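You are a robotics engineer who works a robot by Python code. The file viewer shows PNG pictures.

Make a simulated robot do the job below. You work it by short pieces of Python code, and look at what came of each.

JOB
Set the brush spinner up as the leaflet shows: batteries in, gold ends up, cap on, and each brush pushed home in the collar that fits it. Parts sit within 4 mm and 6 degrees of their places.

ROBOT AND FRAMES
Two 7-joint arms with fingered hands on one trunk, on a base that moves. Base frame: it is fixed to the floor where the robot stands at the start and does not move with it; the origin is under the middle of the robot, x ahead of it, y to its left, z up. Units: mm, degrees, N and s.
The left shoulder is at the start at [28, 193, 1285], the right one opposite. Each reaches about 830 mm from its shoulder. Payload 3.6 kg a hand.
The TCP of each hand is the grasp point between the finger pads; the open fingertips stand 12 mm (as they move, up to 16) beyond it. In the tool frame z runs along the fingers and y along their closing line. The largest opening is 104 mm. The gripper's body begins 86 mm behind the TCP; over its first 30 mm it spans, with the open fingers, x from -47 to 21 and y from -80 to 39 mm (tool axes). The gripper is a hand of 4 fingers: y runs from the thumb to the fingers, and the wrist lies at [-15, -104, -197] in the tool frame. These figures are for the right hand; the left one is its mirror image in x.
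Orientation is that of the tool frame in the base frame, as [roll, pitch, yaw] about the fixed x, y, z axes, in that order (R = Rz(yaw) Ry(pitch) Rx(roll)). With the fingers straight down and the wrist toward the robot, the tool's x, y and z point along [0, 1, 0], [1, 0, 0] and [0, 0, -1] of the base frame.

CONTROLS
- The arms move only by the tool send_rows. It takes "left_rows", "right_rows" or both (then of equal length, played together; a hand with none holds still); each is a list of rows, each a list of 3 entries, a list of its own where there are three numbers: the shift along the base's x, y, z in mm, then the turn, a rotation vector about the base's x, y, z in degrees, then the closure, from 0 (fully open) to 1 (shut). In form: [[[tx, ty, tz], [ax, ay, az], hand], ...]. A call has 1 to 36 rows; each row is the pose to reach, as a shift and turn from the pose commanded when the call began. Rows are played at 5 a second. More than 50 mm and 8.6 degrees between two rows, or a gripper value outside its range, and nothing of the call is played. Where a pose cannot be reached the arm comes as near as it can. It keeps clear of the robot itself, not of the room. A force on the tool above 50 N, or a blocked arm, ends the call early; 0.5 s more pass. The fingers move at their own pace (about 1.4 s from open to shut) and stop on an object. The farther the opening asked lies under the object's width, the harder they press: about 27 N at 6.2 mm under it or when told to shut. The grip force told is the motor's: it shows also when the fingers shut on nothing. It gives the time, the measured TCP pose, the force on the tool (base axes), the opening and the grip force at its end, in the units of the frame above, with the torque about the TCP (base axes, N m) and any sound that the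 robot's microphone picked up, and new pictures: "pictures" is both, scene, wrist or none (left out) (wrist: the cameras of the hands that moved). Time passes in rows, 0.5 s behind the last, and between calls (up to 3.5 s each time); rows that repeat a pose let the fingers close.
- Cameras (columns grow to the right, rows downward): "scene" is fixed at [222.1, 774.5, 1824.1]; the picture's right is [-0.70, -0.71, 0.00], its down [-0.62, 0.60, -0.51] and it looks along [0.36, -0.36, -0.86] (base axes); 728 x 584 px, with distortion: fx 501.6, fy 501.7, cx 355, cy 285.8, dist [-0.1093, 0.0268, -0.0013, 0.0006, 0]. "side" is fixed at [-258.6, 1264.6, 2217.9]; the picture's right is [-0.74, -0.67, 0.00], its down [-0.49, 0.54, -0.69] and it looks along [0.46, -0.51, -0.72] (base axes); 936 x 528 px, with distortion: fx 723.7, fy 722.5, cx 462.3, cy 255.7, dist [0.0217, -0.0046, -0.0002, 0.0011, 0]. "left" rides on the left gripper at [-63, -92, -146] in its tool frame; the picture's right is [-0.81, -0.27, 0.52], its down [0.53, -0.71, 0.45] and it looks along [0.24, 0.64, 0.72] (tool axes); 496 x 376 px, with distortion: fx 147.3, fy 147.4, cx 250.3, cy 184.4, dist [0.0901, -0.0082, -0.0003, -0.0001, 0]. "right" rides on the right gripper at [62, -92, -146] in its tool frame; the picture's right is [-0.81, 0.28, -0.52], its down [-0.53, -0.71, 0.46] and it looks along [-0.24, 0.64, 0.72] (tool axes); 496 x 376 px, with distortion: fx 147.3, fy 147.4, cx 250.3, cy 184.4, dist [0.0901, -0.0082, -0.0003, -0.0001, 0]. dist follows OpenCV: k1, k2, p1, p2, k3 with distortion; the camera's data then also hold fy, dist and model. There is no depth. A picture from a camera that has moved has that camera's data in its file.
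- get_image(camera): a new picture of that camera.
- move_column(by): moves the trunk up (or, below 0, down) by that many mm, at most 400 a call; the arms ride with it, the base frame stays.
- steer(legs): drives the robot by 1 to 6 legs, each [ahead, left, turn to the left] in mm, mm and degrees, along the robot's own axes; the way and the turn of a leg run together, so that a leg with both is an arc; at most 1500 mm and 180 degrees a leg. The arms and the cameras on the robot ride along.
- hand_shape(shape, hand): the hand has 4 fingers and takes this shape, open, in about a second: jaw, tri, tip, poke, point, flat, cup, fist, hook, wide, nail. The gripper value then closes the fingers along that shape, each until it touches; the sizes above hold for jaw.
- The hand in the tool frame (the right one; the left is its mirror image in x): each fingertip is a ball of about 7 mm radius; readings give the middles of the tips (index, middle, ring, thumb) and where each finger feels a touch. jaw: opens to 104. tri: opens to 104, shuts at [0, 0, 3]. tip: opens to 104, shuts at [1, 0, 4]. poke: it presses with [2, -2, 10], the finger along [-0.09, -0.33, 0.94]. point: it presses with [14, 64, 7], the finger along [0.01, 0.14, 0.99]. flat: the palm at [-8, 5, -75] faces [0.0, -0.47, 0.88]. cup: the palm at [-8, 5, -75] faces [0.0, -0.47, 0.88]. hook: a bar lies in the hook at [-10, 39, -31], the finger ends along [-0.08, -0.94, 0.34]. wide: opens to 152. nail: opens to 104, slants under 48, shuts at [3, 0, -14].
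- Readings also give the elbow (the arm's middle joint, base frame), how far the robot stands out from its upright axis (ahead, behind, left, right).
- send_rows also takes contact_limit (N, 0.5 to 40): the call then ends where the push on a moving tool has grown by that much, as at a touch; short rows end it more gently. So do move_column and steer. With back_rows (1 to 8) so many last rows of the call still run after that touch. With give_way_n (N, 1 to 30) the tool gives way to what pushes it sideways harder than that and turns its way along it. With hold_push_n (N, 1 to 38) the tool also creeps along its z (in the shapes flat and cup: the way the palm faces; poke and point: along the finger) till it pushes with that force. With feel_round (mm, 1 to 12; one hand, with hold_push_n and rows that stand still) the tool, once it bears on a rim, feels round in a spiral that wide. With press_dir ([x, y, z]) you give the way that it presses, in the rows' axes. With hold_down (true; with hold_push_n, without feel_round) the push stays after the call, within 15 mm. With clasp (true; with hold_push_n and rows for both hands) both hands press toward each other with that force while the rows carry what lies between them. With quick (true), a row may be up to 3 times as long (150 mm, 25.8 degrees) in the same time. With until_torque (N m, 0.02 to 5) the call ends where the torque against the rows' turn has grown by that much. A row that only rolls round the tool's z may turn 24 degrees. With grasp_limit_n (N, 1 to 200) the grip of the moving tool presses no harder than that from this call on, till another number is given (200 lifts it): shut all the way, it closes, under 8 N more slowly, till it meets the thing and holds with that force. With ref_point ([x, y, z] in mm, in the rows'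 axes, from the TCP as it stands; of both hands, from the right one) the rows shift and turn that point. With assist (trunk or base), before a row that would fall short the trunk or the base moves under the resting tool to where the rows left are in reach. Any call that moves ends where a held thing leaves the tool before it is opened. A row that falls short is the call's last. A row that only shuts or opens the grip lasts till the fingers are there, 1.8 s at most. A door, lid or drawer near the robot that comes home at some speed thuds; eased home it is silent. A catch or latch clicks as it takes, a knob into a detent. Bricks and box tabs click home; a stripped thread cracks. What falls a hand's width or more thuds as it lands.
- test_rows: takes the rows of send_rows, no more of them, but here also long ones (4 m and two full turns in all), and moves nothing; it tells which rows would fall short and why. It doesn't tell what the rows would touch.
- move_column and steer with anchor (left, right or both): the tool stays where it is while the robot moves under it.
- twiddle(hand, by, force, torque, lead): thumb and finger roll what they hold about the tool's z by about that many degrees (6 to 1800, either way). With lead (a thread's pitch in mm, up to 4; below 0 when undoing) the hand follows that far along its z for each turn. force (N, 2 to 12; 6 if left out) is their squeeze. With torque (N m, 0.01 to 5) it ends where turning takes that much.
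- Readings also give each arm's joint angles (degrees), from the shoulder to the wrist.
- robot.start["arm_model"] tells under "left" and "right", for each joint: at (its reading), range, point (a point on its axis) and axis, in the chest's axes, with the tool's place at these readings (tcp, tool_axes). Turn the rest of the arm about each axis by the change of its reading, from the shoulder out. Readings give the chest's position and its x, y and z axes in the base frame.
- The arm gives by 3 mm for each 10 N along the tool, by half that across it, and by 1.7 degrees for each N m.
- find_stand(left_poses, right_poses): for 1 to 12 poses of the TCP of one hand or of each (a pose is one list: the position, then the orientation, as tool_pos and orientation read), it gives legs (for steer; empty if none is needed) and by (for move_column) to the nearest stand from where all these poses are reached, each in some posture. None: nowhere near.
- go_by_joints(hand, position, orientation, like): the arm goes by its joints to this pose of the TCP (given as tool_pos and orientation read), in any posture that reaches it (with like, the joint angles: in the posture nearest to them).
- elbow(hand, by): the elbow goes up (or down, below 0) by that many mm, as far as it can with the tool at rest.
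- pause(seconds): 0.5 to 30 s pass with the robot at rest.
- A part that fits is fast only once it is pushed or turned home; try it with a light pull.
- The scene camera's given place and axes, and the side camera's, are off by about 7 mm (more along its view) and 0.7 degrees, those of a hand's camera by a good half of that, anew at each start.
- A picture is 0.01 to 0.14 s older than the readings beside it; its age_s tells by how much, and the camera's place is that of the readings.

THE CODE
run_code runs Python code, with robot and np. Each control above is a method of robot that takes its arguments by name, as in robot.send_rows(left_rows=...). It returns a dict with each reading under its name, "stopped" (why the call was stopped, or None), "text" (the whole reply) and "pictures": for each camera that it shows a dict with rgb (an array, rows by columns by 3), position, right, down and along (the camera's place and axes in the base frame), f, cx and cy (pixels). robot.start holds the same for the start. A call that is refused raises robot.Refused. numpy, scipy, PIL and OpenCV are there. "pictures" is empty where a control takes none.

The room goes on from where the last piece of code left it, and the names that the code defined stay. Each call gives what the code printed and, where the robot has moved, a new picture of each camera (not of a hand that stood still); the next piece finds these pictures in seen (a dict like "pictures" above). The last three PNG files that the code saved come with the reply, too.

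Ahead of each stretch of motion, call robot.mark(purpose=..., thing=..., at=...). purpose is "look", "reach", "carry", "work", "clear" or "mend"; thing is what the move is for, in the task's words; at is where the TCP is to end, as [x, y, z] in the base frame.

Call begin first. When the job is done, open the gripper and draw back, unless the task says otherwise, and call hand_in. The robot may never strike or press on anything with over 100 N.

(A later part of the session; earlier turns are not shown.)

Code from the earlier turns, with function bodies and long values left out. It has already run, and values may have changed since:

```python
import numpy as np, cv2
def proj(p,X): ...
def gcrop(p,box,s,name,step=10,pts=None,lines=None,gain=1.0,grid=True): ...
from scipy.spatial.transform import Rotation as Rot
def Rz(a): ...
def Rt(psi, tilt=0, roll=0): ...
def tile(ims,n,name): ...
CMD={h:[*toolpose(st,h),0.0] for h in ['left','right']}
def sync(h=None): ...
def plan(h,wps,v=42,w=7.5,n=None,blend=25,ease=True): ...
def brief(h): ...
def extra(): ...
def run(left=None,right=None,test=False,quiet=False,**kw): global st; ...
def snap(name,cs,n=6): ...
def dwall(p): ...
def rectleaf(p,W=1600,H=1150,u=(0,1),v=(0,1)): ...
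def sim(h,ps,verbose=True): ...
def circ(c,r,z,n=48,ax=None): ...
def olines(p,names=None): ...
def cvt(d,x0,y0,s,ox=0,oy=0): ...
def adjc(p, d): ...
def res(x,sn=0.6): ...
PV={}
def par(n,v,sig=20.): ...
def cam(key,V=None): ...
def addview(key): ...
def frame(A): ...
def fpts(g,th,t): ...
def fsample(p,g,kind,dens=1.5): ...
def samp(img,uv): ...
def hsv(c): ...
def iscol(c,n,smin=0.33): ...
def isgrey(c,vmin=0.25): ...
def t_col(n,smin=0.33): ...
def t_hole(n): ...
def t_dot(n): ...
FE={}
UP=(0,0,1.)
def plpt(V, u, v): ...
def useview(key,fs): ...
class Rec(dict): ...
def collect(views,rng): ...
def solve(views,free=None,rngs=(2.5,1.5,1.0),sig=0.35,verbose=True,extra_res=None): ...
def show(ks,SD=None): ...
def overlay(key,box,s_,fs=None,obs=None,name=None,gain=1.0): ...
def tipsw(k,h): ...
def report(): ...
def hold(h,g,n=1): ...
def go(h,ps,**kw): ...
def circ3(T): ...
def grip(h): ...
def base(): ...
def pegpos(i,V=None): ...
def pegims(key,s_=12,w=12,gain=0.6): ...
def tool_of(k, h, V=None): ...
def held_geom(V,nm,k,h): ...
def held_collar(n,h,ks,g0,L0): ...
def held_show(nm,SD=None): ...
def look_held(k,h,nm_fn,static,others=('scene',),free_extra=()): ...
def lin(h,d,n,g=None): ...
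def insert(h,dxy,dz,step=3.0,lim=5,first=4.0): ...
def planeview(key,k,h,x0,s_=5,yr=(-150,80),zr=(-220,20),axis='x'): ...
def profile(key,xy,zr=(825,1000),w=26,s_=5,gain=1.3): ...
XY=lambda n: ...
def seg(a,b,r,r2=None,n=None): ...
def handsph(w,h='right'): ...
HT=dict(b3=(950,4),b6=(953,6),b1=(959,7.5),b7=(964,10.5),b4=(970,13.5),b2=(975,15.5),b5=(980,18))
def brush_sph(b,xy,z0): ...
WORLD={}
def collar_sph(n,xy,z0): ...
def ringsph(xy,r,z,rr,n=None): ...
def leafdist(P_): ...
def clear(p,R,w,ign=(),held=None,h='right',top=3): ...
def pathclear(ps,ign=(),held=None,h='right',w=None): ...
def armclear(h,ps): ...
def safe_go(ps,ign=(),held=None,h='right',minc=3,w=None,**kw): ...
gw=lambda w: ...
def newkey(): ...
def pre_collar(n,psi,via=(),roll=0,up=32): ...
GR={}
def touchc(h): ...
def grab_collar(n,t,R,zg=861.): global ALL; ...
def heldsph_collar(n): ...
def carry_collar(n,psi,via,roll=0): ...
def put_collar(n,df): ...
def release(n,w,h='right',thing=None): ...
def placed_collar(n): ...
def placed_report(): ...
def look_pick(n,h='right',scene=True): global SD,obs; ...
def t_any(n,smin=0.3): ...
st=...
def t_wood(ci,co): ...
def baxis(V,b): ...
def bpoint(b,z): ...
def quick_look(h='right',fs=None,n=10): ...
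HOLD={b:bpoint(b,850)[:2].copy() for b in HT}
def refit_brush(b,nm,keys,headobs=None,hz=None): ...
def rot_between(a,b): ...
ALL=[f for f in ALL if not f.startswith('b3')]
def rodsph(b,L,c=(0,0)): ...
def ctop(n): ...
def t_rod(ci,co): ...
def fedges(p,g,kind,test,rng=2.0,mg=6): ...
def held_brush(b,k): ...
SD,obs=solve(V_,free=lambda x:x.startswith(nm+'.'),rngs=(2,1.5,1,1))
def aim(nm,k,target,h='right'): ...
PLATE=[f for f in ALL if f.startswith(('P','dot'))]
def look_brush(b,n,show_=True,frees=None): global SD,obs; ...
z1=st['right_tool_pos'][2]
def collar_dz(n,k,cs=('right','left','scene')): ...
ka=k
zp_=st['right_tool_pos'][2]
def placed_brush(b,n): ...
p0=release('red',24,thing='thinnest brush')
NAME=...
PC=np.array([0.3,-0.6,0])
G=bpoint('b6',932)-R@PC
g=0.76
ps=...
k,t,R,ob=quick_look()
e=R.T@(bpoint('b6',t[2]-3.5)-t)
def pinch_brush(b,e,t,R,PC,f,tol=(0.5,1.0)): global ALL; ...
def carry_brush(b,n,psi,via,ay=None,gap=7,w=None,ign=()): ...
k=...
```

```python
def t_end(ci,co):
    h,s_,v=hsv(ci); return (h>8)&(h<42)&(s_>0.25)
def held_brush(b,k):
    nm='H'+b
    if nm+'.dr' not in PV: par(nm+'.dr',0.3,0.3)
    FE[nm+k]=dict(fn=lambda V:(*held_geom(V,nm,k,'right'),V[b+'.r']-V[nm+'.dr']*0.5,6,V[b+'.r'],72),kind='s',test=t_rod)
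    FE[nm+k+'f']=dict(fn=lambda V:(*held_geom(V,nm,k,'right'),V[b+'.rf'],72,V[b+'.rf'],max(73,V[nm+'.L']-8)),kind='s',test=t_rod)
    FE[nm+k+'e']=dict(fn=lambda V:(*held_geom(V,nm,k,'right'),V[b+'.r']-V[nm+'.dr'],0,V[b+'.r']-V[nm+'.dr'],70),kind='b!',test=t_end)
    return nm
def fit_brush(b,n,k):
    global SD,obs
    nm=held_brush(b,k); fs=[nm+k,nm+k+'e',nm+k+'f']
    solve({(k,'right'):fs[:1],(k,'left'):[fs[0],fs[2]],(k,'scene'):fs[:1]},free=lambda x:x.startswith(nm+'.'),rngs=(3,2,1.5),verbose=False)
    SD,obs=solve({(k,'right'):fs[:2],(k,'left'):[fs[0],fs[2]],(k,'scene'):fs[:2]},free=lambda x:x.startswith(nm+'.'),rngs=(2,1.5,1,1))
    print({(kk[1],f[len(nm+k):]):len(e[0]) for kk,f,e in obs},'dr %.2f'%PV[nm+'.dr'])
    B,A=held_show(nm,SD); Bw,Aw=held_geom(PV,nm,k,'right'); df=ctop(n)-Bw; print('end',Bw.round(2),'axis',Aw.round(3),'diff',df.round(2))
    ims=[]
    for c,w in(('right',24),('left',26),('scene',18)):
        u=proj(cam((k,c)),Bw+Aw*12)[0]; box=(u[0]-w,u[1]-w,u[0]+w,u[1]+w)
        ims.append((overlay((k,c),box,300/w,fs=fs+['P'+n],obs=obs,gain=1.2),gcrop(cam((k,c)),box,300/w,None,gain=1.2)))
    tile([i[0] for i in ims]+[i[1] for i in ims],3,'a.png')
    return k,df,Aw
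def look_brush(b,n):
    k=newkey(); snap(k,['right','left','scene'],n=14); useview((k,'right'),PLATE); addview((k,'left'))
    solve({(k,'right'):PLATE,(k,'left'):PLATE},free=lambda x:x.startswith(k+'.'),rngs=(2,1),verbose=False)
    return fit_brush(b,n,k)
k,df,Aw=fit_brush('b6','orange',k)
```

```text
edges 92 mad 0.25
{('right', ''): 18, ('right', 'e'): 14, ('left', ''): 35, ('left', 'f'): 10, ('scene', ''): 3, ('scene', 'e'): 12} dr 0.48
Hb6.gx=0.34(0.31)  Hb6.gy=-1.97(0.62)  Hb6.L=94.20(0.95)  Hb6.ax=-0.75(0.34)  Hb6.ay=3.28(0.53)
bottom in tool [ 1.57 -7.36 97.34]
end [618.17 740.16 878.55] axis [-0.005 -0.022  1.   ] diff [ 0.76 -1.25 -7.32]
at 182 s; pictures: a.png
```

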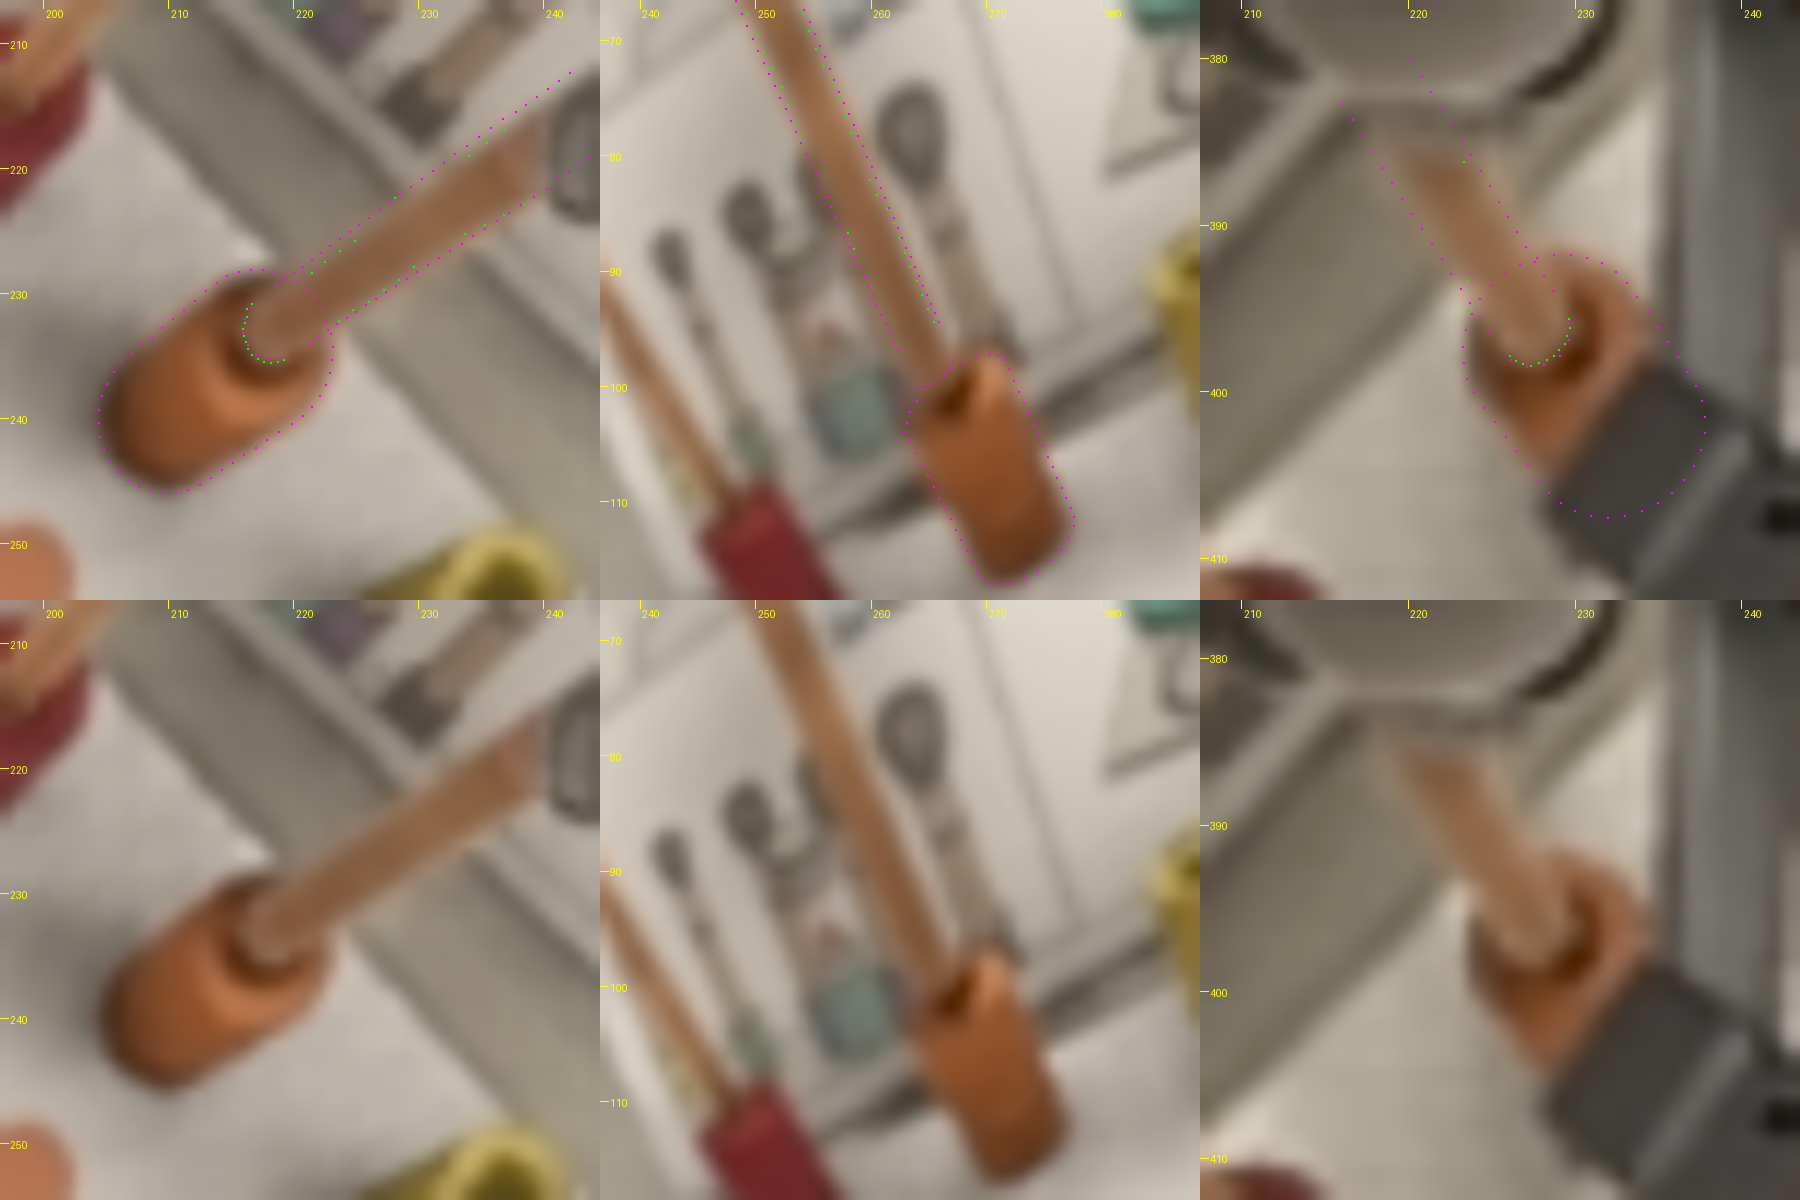

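```python
import inspect
p1,R1=aim('Hb6',k,ctop('orange')+[0,0,4])
print(p1-CMD['right'][0], np.degrees(Rot.from_matrix(R1@CMD['right'][1].T).as_rotvec()))
robot.mark(purpose='work',thing=NAME['b6'],at=[float(x) for x in p1-[0,0,24]])
z0=st['right_tool_pos'][2]
n=11
ps=[(p1,R1,1.0)]+[(p1+[0,0,-27*(i+1)/n],R1,1.0) for i in range(n)]
go('right',ps,contact_limit=3)
print('went down',z0-st['right_tool_pos'][2], st.get('heard'), st['stopped'])
print(st['text'])
```

```text
[ 1.19698416  0.90197559 -3.30969547] [-1.26173308  0.25841701  0.        ]
right pos [620.2 739.9 951.9] psi 24.9 z [ 0.055  0.014 -0.998] F [0.3, 0.7, 0.5] T [0.0, 0.01, 0.03] w 3.9 gf 5.5 | stop: stopped in row 12 (right hand): the force on the tool changed by as much as was asked; the commanded pose now lies on the row's line, as far along as the tool got
   {'heard': 'snap', 'stopped in row 12 (right hand)': "the force on the tool changed by as much as was asked; the commanded pose now lies on the row's line, as far along as the tool got"}
went down 26.5 snap stopped in row 12 (right hand): the force on the tool changed by as much as was asked; the commanded pose now lies on the row's line, as far along as the tool got
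clock: 185.0
left_tool_pos: [339.6, 717.9, 909.5]
left_orientation: [180.0, 0.1, 117.7]
left_ft_force: [-0.6, -0.1, 0.3]
left_ft_torque: [0.03, 0.02, -0.01]
left_width: 39.3
left_gripper_force: 0.0
left_shape: tri
left_fingertips: [[-8.6, 26.5, 4.3], [9.2, 27.4, 4.3], [25.6, -6.7, -55.2], [0.6, -28.0, 2.7]]
left_joint angles: [-15.9, 24.0, 6.6, 143.9, 17.1, -76.0, 14.1]
left_elbow: [-26.5, 608.7, 1025.8]
right_tool_pos: [620.2, 739.9, 951.9]
right_orientation: [176.8, 0.6, 114.9]
right_ft_force: [0.3, 0.7, 0.5]
right_ft_torque: [0.0, 0.01, 0.03]
right_width: 3.9
right_gripper_force: 5.5
right_shape: tip
right_fingertips: [[2.8, 6.9, 3.6], [-8.7, -0.9, -58.8], [-25.0, -4.8, -66.2], [0.9, -11.1, 2.2]]
right_touch: [[0.8, 2.4, 3.6], -, -, [0.0, -6.4, 3.5]]
right_joint angles: [81.5, -2.0, -86.2, 71.6, 27.4, -80.8, 82.4]
right_elbow: [562.1, 396.1, 1167.3]
right joints allow a turn about the tool's z of: [40.0, -110.0]
trunk travel left (down, up): [-507.0, 29.0]
robot x, y, heading: [215.4, 372.0, 29.5]
stands out: [578.0, 260.0, 390.0, 260.0]
chest position: [216.4, 374.9, 1289.4]
chest axes: [[0.8431, 0.4813, -0.2398], [-0.4958, 0.8684, 0.0], [0.2083, 0.1189, 0.9708]]
heard: snap
stops so far: 2
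stopped in row 12 (right hand): the force on the tool changed by as much as was asked; the commanded pose now lies on the row's line, as far along as the tool got
at 185 s; pictures: scene, right, side
```

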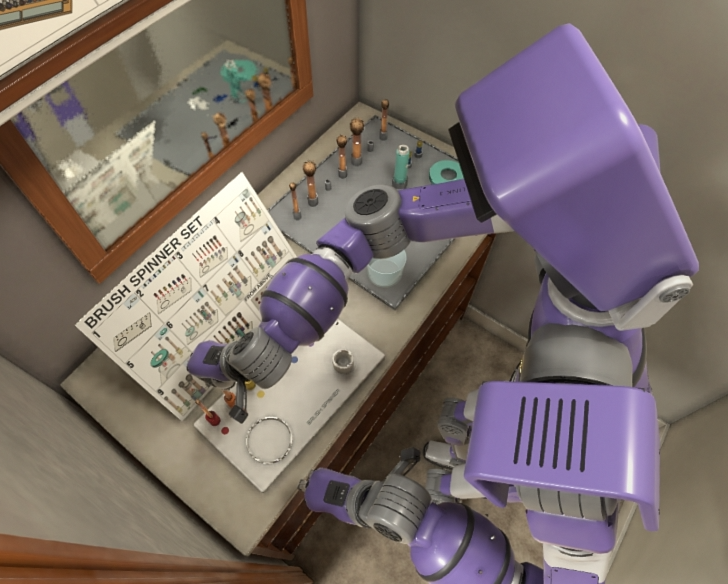

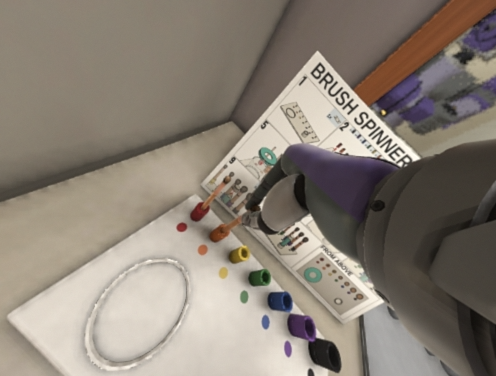

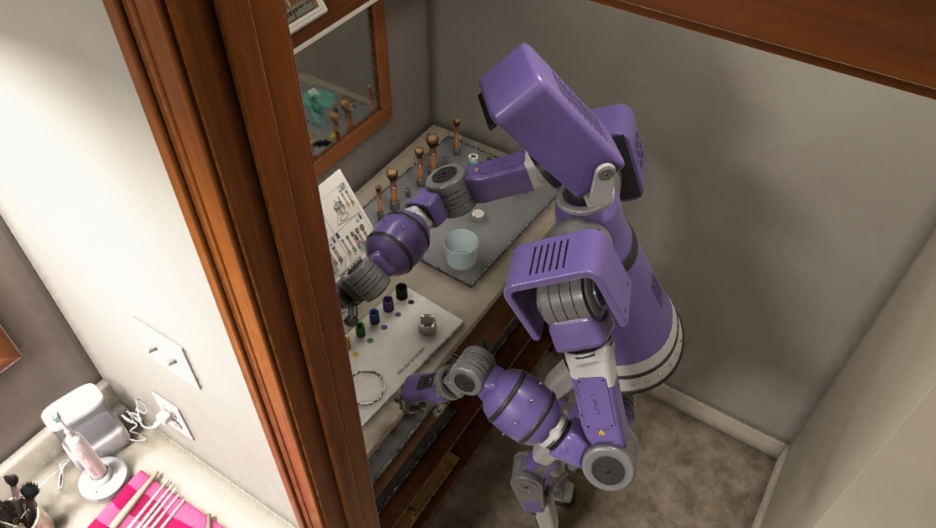

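```python
z0=st['right_tool_pos'][2]
go('right',hold('right',1.0,3),hold_push_n=6)
print('sank',z0-st['right_tool_pos'][2])
print(list(WORLD.keys()))
print({kk:round(v,2) for kk,v in PV.items() if kk.startswith(('b1','b6','b7'))})
print(GR)
```

```text
right pos [620.  739.9 950.6] psi 24.9 z [ 0.056  0.016 -0.998] F [-1.2, -1.2, 4.4] T [-0.03, 0.03, 0.01] w 4.0 gf 5.8 | stop: None
   {'left_mean force': [-0.29, 0.01, 0.01]}
sank 1.2999999999999545
['hold_b3', 'hold_b6', 'b1', 'hold_b1', 'b7', 'hold_b7', 'b4', 'hold_b4', 'b2', 'hold_b2', 'b5', 'hold_b5', 'red', 'sp', 'bat1', 'bat2', 'cap', 'bowl', 'ring', 'sock', 'purple', 'black', 'yellow', 'orange', 'blue', 'green', 'p_b3']
{'b6.x': np.float64(924.25), 'b6.y': np.float64(34.3), 'b6.r': np.float64(4.52), 'b1.x': np.float64(886.6), 'b1.y': np.float64(331.24), 'b1.r': np.float64(5.11), 'b7.x': np.float64(932.05), 'b7.y': np.float64(-25.13), 'b7.r': np.float64(6.56), 'b6.tx': np.float64(-0.33), 'b6.ty': np.float64(0.23), 'b6.rf': np.float64(4.32), 'b1.tx': np.float64(-0.13), 'b1.ty': np.float64(0.22), 'b1.rf': np.float64(5.36), 'b7.tx': np.float64(-0.17), 'b7.ty': np.float64(0.2), 'b7.rf': np.float64(6.36)}
{'purple': {'c': array([-1.15,  1.1 ]), 'L': 23.200000000000045, 'R': array([[-0.00349065,  0.99999237, -0.00175141],
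       [ 0.99999238,  0.00349369,  0.00173922],
       [ 0.00174533, -0.00174533, -0.99999695]])}, 'black': {'c': array([-1.25, -1.55]), 'L': 24.40000000000009, 'R': array([[ 0.36649899,  0.93041757,  0.00127933],
       [ 0.9304119 , -0.36650123,  0.00324776],
       [ 0.00349065,  0.        , -0.99999391]])}, 'yellow': {'c': array([0.25, 0.45]), 'L': 24.500000000000114, 'R': array([[ 0.98480625,  0.1736548 , -0.00080957],
       [ 0.17364791, -0.98479267, -0.00545949],
       [-0.00174533,  0.00523596, -0.99998477]])}, 'orange': {'c': array([0. , 1.2]), 'L': 21.40000000000009, 'R': array([[ 0.99647855,  0.02980308,  0.07837267],
       [ 0.02957479, -0.99955428,  0.00407214],
       [ 0.0784591 , -0.00173995, -0.99691582]])}, 'blue': {'c': array([-1.3,  0. ]), 'L': 23.800000000000068, 'R': array([[ 0.97850749,  0.20620889,  0.00098802],
       [ 0.20620387, -0.97850177,  0.00377553],
       [ 0.00174533, -0.00349065, -0.99999238]])}, 'green': {'c': array([-2.15,  1.4 ]), 'L': 23.500000000000114, 'R': array([[ 0.34201806,  0.93969106, -0.00208627],
       [ 0.9396869 , -0.34200661,  0.00447399],
       [ 0.00349065, -0.00349063, -0.99998782]])}, 'b3': {'c': array([0.25, 0.4 ]), 'L': np.float64(92.22168907070613), 'A': array([ 0.,  0., -1.])}, 'b6': {'c': array([-0.35, -1.2 ]), 'L': np.float64(94.31548301635175), 'A': array([ 0.00298048,  0.00142854, -0.99999454])}}
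at 186 s; pictures: scene, side
```

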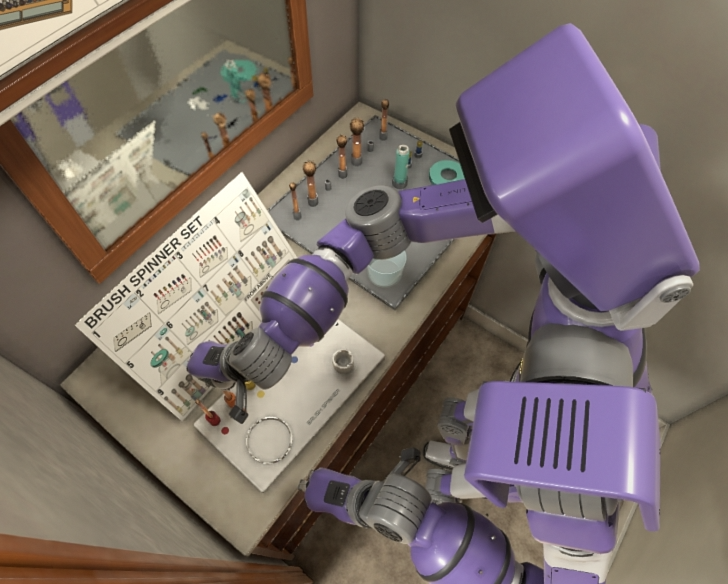

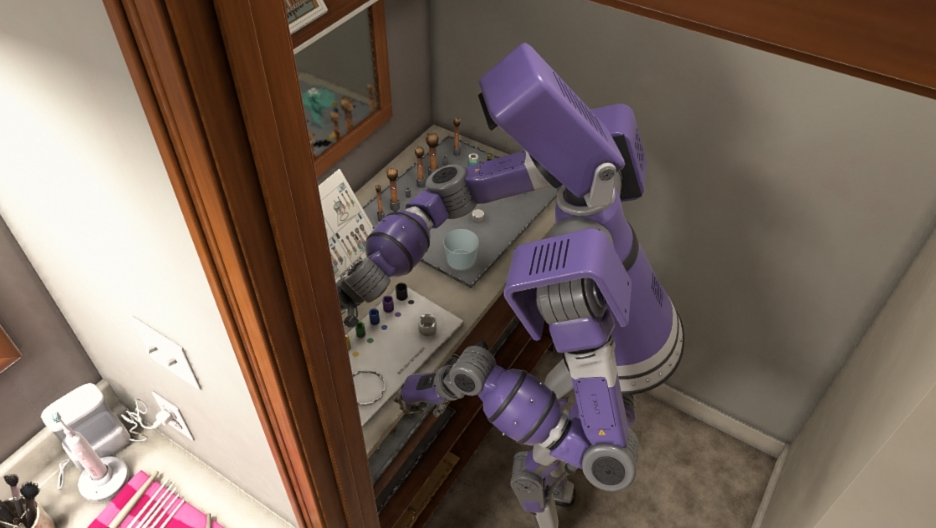

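```python
placed_brush('b6','orange')
print(HT)
b='b1'
for psi in (0,10,20,30):
  for roll in (0,5):
    R=Rt(psi,0,roll); p=bpoint(b,932.5)-R@np.array([0.2,-0.4,3.5])
    print(psi,roll,p.round(1),clear(p,R,26,ign=(b,)), clear(p,R,11,ign=[x for x in WORLD if x!=b],top=4))
```

```text
{'b3': (950, 4), 'b6': (953, 6), 'b1': (959, 7.5), 'b7': (964, 10.5), 'b4': (970, 13.5), 'b2': (975, 15.5), 'b5': (980, 18)}
0 0 [886.9 331.2 936. ] [(13.1, 'ring', 'b2'), (35.5, 'middle', 'b2'), (42.1, 'palm', 'b2')] [(-0.3, 'thumb', 'b1'), (2.7, 'middle', 'b1'), (3.3, 'index', 'b1'), (19.1, 'ring', 'b1')]
0 5 [886.9 330.9 936. ] [(8.9, 'ring', 'b2'), (35.1, 'middle', 'b2'), (36.5, 'palm', 'b2')] [(-0.3, 'thumb', 'b1'), (2.6, 'middle', 'b1'), (3.3, 'index', 'b1'), (20.4, 'ring', 'b1')]
10 0 [886.9 331.3 936. ] [(14.4, 'ring', 'b2'), (39.6, 'middle', 'b2'), (42.3, 'thumb', 'b2')] [(-0.4, 'thumb', 'b1'), (2.8, 'middle', 'b1'), (3.5, 'index', 'b1'), (19.1, 'ring', 'b1')]
10 5 [887. 331. 936.] [(10.1, 'ring', 'b2'), (39.5, 'palm', 'b2'), (39.9, 'middle', 'b2')] [(-0.4, 'thumb', 'b1'), (2.7, 'middle', 'b1'), (3.4, 'index', 'b1'), (20.4, 'ring', 'b1')]
20 0 [886.9 331.4 936. ] [(15.5, 'ring', 'b2'), (37.3, 'thumb', 'b2'), (43.3, 'middle', 'b2')] [(-0.6, 'thumb', 'b1'), (2.9, 'middle', 'b1'), (3.6, 'index', 'b1'), (19.1, 'ring', 'b1')]
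20 5 [887.  331.1 936. ] [(11.5, 'ring', 'b2'), (35.1, 'thumb', 'b2'), (42.8, 'palm', 'b2')] [(-0.6, 'thumb', 'b1'), (2.8, 'middle', 'b1'), (3.5, 'index', 'b1'), (20.4, 'ring', 'b1')]
30 0 [886.9 331.5 936. ] [(17.7, 'ring', 'b2'), (31.9, 'thumb', 'b2'), (46.9, 'middle', 'b2')] [(-0.7, 'thumb', 'b1'), (3.1, 'middle', 'b1'), (3.7, 'index', 'b1'), (19.1, 'ring', 'b1')]
30 5 [887.1 331.2 936. ] [(14.2, 'ring', 'b2'), (29.6, 'thumb', 'b2'), (45.8, 'palm', 'b2')] [(-0.7, 'thumb', 'b1'), (3.0, 'middle', 'b1'), (3.6, 'index', 'b1'), (20.4, 'ring', 'b1')]
at 186 s; pictures: none, as the robot has not moved
```

```python
p0=release('orange',24,thing=NAME['b6']); print(st.get('right_touch'),st['right_width'])
b='b1'; psi=15; R=Rt(psi,0,5); PC=np.array([0.2,-0.4,3.5]); pg=bpoint(b,933.5)-R@PC
robot.mark(purpose='reach',thing=NAME[b],at=[float(x) for x in pg])
g=gw(26)
ps=plan('right',[(p0+[0,0,52],None,gw(24)),((670,520,1003),Rt(20),g),((790,365,1000),Rt(psi,0,3),g),(pg+[0,0,48],R,g),(pg,R,g)],v=40,blend=22)
print(len(ps))
safe_go(ps,ign=(b,'p_b6'),w=26)
k,t,R,ob=quick_look()
e=R.T@(bpoint(b,t[2]-3.5)-t); print(t.round(1),'e',e.round(2))
u=proj(cam((k,'right')),bpoint(b,925))[0]; w=45; box=(u[0]-w,u[1]-w,u[0]+w,u[1]+w)
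tile([overlay((k,'right'),box,400/w,fs=[b,b+'f','b2','b2f'],obs=ob,gain=1.2),gcrop(cam((k,'right')),box,400/w,None,gain=1.2)],2,'a.png')
```

```text
None 23.6
18
clearance [(11.0, 17, 'ring', 'b2'), (26.6, 0, 'index', 'p_b3'), (38.8, 11, 'index', 'leaflet')]
arm (166, 13, 'wall') ikerr 0.0 q [ 75.  60. -76.  81.  53. -46.  50.]
right pos [887.2 330.1 934.9] psi 15.0 z [-0.023  0.08  -0.996] F [0.0, -0.4, 0.4] T [-0.03, -0.03, -0.05] w 25.3 gf 0.1 | stop: None
edges 164 mad 0.22
[887.2 329.7 933.3] e [ 1.51 -0.23  3.64]
at 192 s; pictures: scene, right, side, a.png
```

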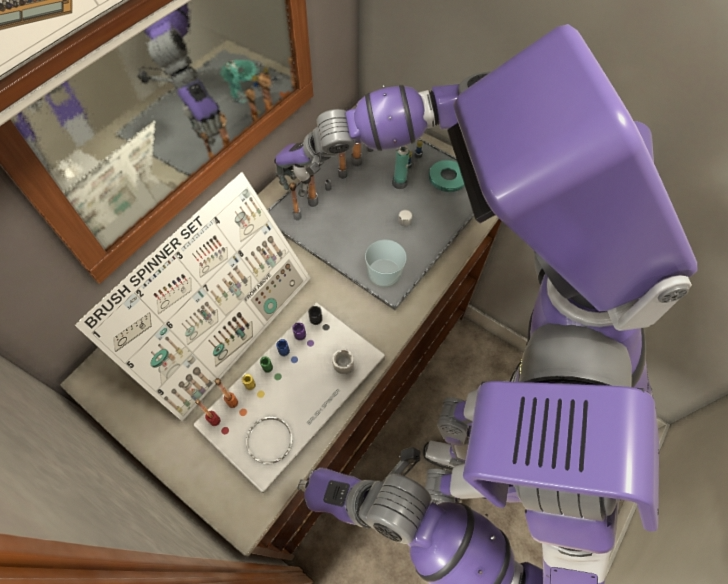

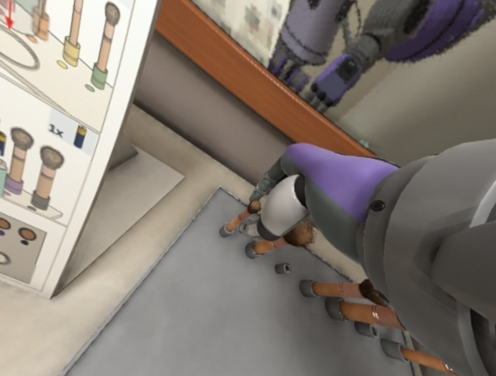

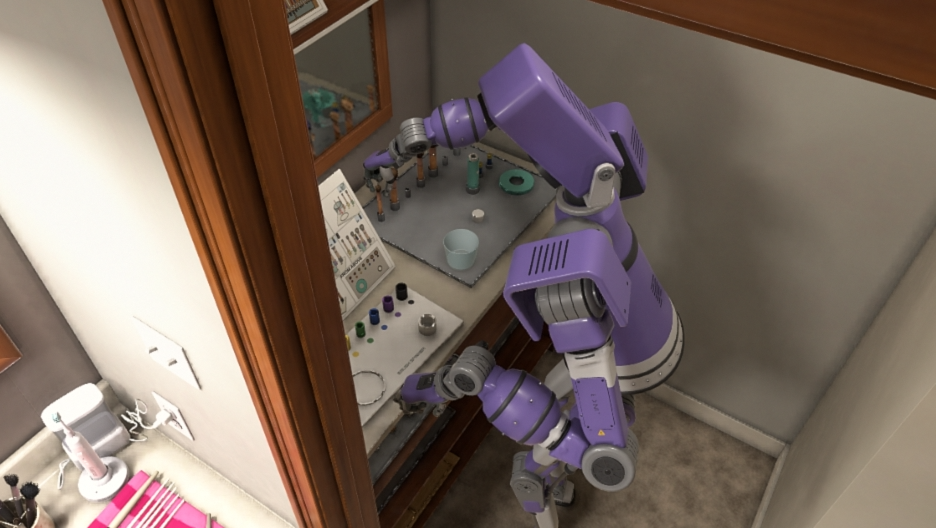

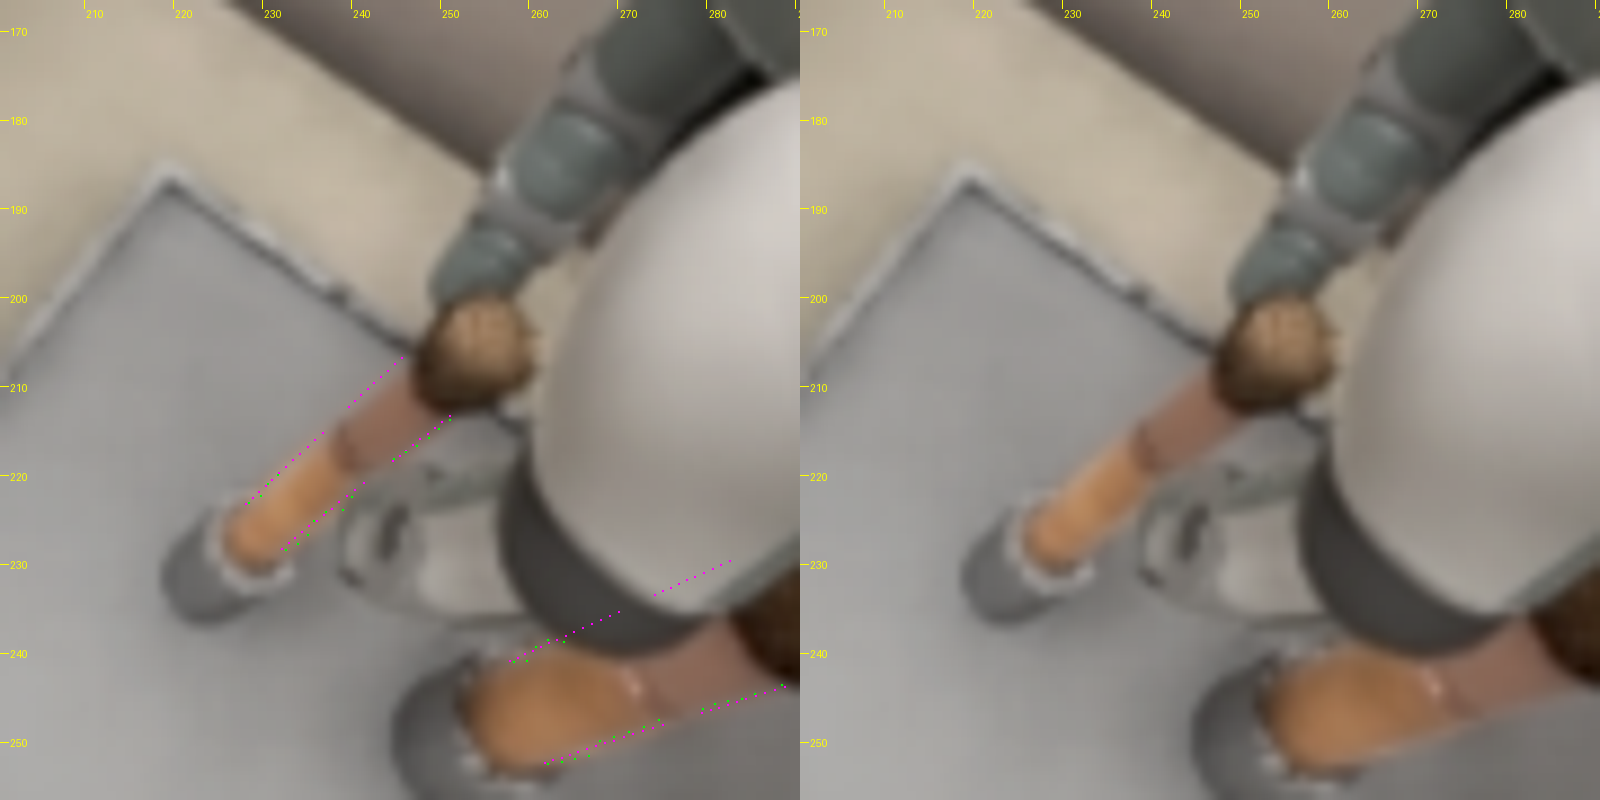

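```python
print(st.get('right_touch'))
def pinch_brush(b,e,t,R,PC,f,tol=(0.5,1.0),dz=0):
    global ALL
    de=np.r_[e[:2]-PC[:2],0]; ps=[]
    if abs(de[0])>tol[0] or abs(de[1])>tol[1] or abs(dz)>1:
        d=R@de; d[2]=dz; ps=lin('right',d,1)
    else: dz=0
    ps=ps+[((ps[-1][0] if ps else CMD['right'][0]),CMD['right'][1],1.0)]
    z0=st['right_tool_pos'][2]
    go('right',ps,grasp_limit_n=f); T=st.get('right_touch'); print(st['right_fingertips'],T)
    dz=st['right_tool_pos'][2]-z0
    if not T or T[0] is None or T[3] is None: raise RuntimeError('no grip')
    if st['right_shape']=='tip':
        c=(np.array(T[0])+T[3])[:2]/2
        if abs(T[0][0]-T[3][0])>3: raise RuntimeError('askew')
    else: c=touchc('right'); grip('right')
    ALL=[x for x in ALL if x not in(b,b+'f')]; WORLD.pop(b,None)
    GR[b]=dict(c=c,L=t[2]+dz-3.3-PV['zt']-0.4,A=R.T@[0,0,1.])
pinch_brush(b,e,t,R,PC,6,dz=2.5)
print(GR[b])
```

```text
None
right pos [887.2 334.3 937.5] psi 15.1 z [-0.022  0.081 -0.996] F [0.2, 0.6, 0.9] T [0.01, -0.01, 0.0] w 2.1 gf 4.5 | stop: None
[[2.6, 7.6, 4.7], [-9.3, -4.2, -52.1], [-23.9, -7.1, -60.0], [-0.4, -14.4, 2.6]] [[-0.7, 1.9, 5.0], None, None, [-1.1, -7.7, 3.0]]
{'c': array([-0.9, -2.9]), 'L': np.float64(98.96497598758751), 'A': array([ 0.08435086, -0.00247859, -0.99643303])}
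at 193 s; pictures: scene, right, side
```

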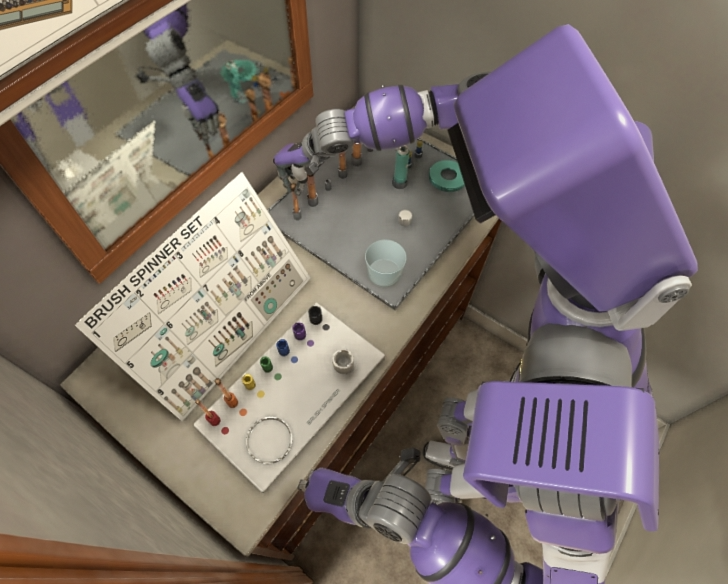

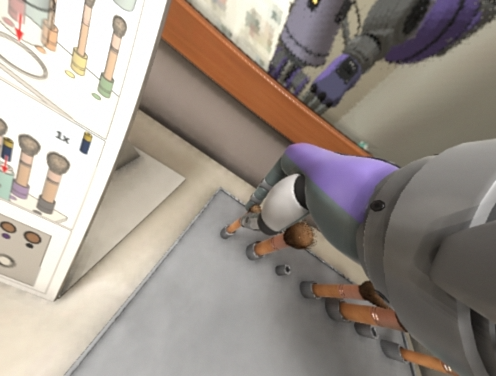

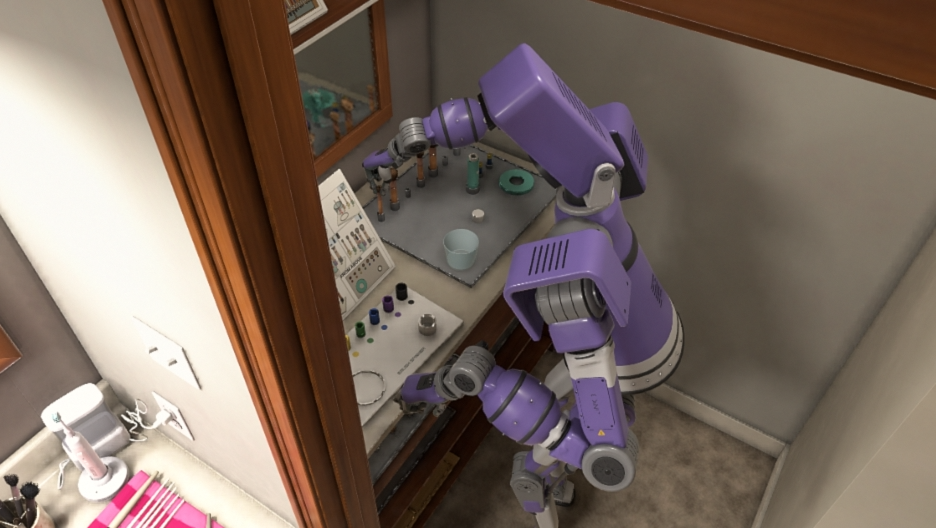

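```python
k,t,R,ob=quick_look()
print(t.round(1),'e',(R.T@(bpoint(b,t[2]-3.5)-t)).round(2))
r_=robot.get_image(camera='right'); print({kk:r_[kk] for kk in r_ if kk.startswith('right_') and kk in('right_touch','right_fingertips','right_width','right_gripper_force','right_ft_force','right_tool_pos')})
u=proj(cam((k,'right')),bpoint(b,925))[0]; w=35; box=(u[0]-w,u[1]-w,u[0]+w,u[1]+w)
tile([overlay((k,'right'),box,400/w,fs=[b,b+'f','b2','b2f'],obs=ob,gain=1.2),gcrop(cam((k,'right')),box,400/w,None,gain=1.2)],2,'a.png')
```

```text
edges 142 mad 0.20
[887.1 332.3 936.8] e [-0.99 -0.78  3.43]
{}
at 193 s; pictures: a.png
```

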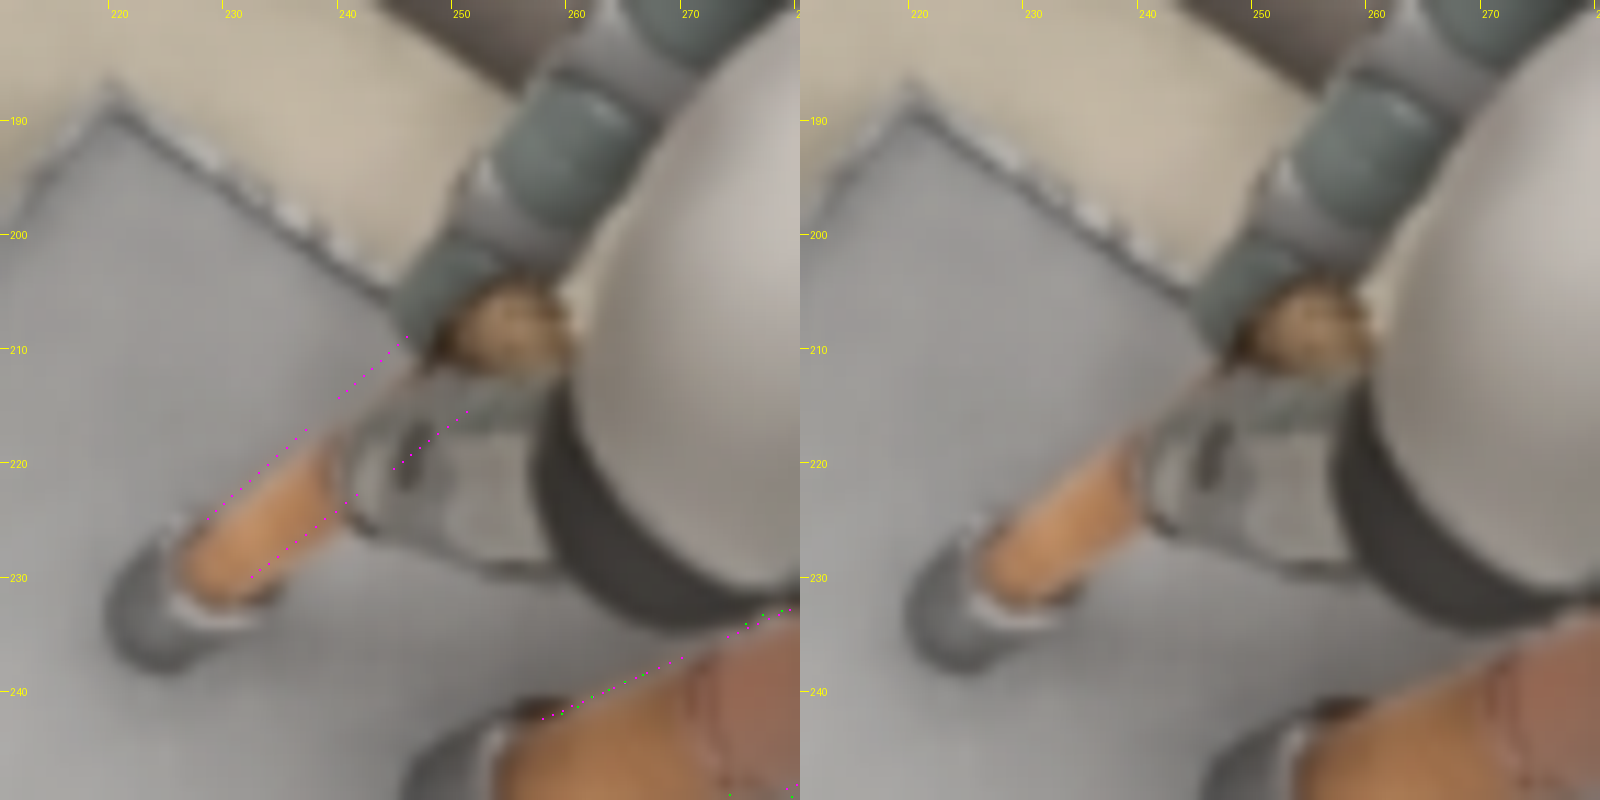

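```python
st=robot.pause(seconds=0.5)
for kk in ('right_touch','right_fingertips','right_width','right_gripper_force','right_ft_force','right_ft_torque','right_tool_pos'): print(kk,st.get(kk))
```

```text
right_touch [[-0.6, 2.7, 4.3], None, None, [-2.6, -7.8, 2.8]]
right_fingertips [[2.1, 6.5, 4.5], [-8.9, -4.1, -55.8], [-25.0, -6.7, -63.5], [0.1, -12.7, 2.9]]
right_width 4.3
right_gripper_force 4.6
right_ft_force [0.2, -0.1, 0.6]
right_ft_torque [-0.02, -0.02, 0.02]
right_tool_pos [887.2, 334.1, 937.1]
at 194 s; pictures: scene, side
```

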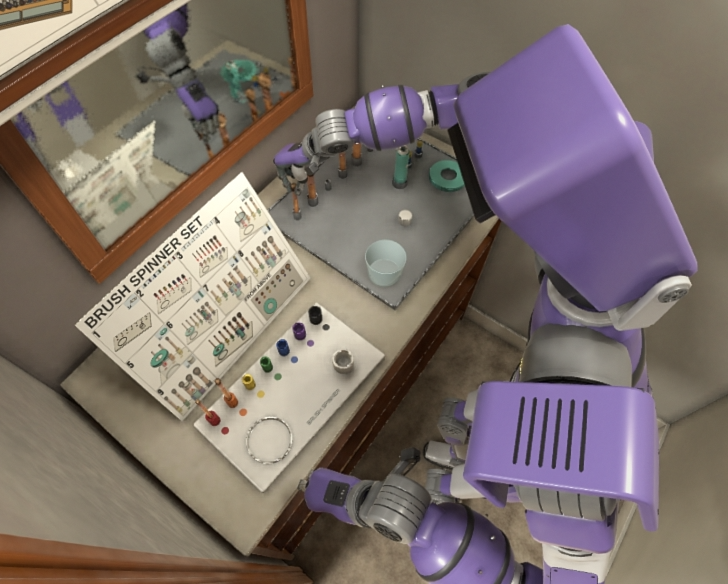

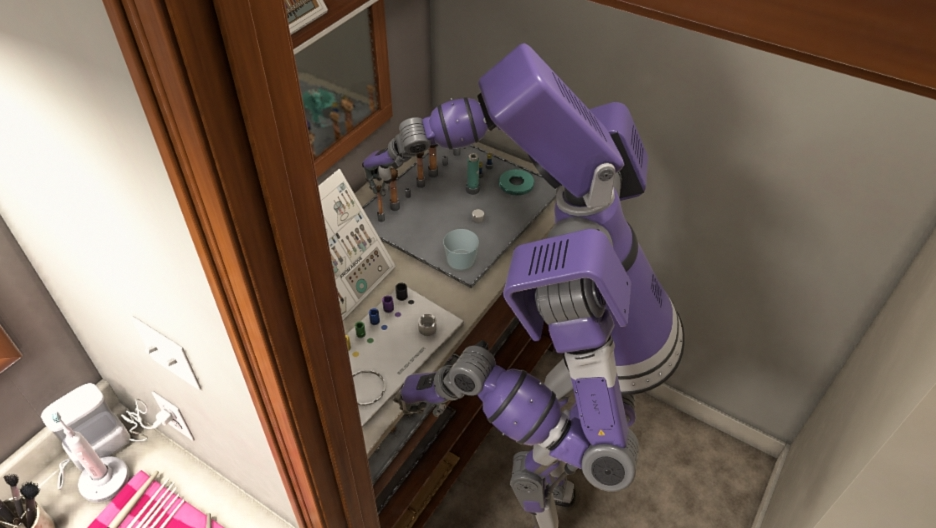

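```python
robot.mark(purpose='mend',thing=NAME[b],at=[float(x) for x in CMD['right'][0]])
p,Rc,_=CMD['right']
d=R@np.array([-1.8,0,0]); d[2]=0
go('right',[(p,Rc,gw(22)),(p+d,Rc,gw(22))])
print(st['right_fingertips'],st.get('right_touch'))
k,t,R,ob=quick_look()
HOLD.get(b), print(HOLD.get(b))
SD,ob2=refit_brush(b,'b1b',[(k,'right')])
show(['b1b.x','b1b.y','b1b.tx','b1b.ty'],SD)
print(t.round(1),'e old',(R.T@(bpoint(b,t[2]-3.5)-t)).round(2),'e new',(R.T@(bpoint('b1b',t[2]-3.5)-t)).round(2))
u=proj(cam((k,'right')),bpoint(b,925))[0]; w=35; box=(u[0]-w,u[1]-w,u[0]+w,u[1]+w)
tile([overlay((k,'right'),box,400/w,fs=['b1b','b1bf'],obs=ob2,gain=1.2),overlay((k,'right'),box,400/w,fs=[b,b+'f'],obs=[],gain=1.2)],2,'a.png')
```

```text
right pos [887.  330.8 936.6] psi 15.0 z [-0.023  0.08  -0.996] F [-0.5, -0.1, 0.6] T [-0.01, 0.0, -0.01] w 21.3 gf 0.1 | stop: None
[[0.6, 17.9, 4.2], [-8.2, -4.7, -48.4], [-24.5, -6.6, -56.5], [0.3, -18.7, 3.1]] None
Traceback (most recent call last):
  File "code18", line 126, in solve
    obs=collect(views,rng)
  File "code18", line 117, in collect
    p=cam(key)
  File "code18", line 16, in cam
    return adjc(LOG[k][c],d)
  File "code17", line 14, in adjc
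    q=dict(p); R=Rc(p); Q=Rv(d[3:]).T@R
                 ~~^^^
TypeError: 'numpy.ndarray' object is not callable
at 196 s; pictures: scene, right, side
```

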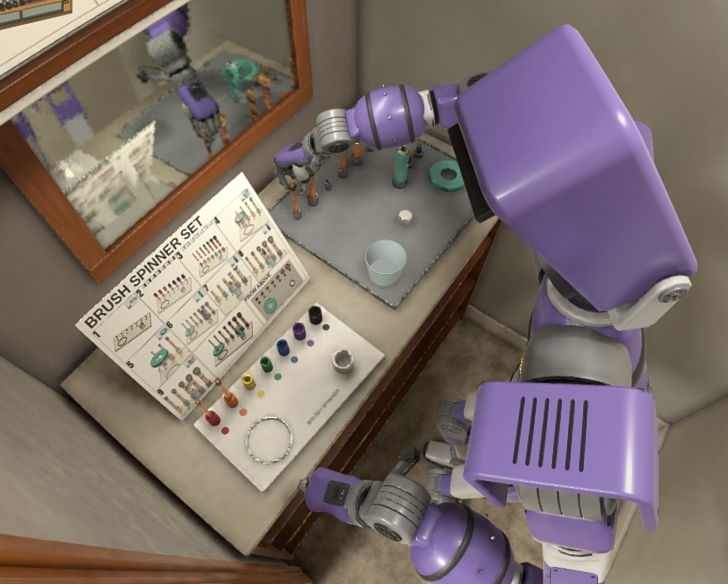

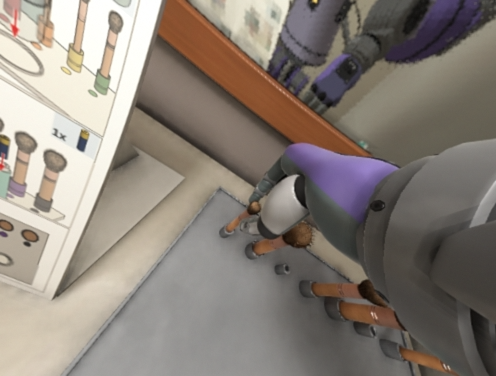

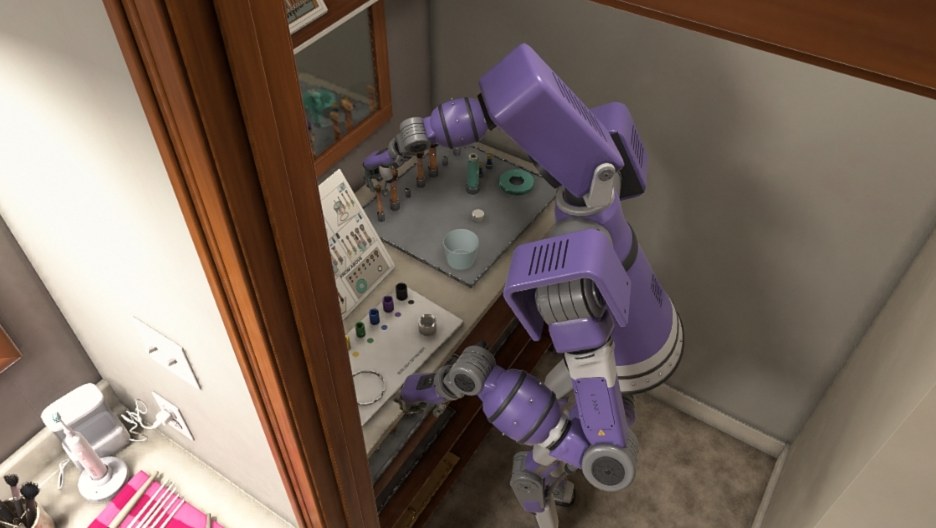

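```python
import linecache
L_=linecache.getlines('code3'); i0=[i for i,l in enumerate(L_) if l.startswith('def Rc')][0]
src=L_[i0]
for l in L_[i0+1:]:
    if l.startswith((' ','\t')): src+=l
    else: break
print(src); exec(src)
FUNCS={n_:v_ for n_,v_ in globals().items() if inspect.isfunction(v_)}
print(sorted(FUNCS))
k,t,R,ob=quick_look()
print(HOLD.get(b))
SD,ob2=refit_brush(b,'b1b',[(k,'right')])
show(['b1b.x','b1b.y','b1b.tx','b1b.ty'],SD)
print(t.round(1),'e old',(R.T@(bpoint(b,t[2]-3.5)-t)).round(2),'e new',(R.T@(bpoint('b1b',t[2]-3.5)-t)).round(2))
u=proj(cam((k,'right')),bpoint(b,925))[0]; w=35; box=(u[0]-w,u[1]-w,u[0]+w,u[1]+w)
tile([overlay((k,'right'),box,400/w,fs=['b1b','b1bf'],obs=ob2,gain=1.2),overlay((k,'right'),box,400/w,fs=[b,b+'f'],obs=[],gain=1.2)],2,'a.png')
```

```text
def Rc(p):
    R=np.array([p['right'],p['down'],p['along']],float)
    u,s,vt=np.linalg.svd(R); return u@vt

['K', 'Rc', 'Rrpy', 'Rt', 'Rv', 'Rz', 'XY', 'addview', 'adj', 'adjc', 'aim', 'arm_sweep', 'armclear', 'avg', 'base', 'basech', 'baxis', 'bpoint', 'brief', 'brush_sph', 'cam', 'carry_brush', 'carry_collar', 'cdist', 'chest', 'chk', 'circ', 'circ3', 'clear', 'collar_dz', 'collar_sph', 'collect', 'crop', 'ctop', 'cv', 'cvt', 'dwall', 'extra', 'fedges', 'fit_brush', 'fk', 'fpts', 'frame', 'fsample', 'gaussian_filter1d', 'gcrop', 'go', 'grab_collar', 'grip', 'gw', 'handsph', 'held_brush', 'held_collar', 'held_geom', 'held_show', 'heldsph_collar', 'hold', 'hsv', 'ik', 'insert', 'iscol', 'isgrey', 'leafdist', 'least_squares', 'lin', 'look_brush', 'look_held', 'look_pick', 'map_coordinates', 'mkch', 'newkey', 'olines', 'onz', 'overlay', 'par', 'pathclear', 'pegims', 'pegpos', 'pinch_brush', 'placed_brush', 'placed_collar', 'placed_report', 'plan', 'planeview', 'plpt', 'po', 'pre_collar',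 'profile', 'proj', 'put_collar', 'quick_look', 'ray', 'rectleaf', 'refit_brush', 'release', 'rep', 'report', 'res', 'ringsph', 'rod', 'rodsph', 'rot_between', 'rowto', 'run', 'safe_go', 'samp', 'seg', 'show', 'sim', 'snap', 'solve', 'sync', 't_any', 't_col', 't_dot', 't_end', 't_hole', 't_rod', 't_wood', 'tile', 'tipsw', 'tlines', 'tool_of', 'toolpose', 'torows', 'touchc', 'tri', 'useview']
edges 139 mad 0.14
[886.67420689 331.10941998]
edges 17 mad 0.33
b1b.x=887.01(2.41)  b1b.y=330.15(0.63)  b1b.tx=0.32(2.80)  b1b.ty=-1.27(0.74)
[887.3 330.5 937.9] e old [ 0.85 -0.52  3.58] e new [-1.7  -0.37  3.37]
at 196 s; pictures: a.png
```

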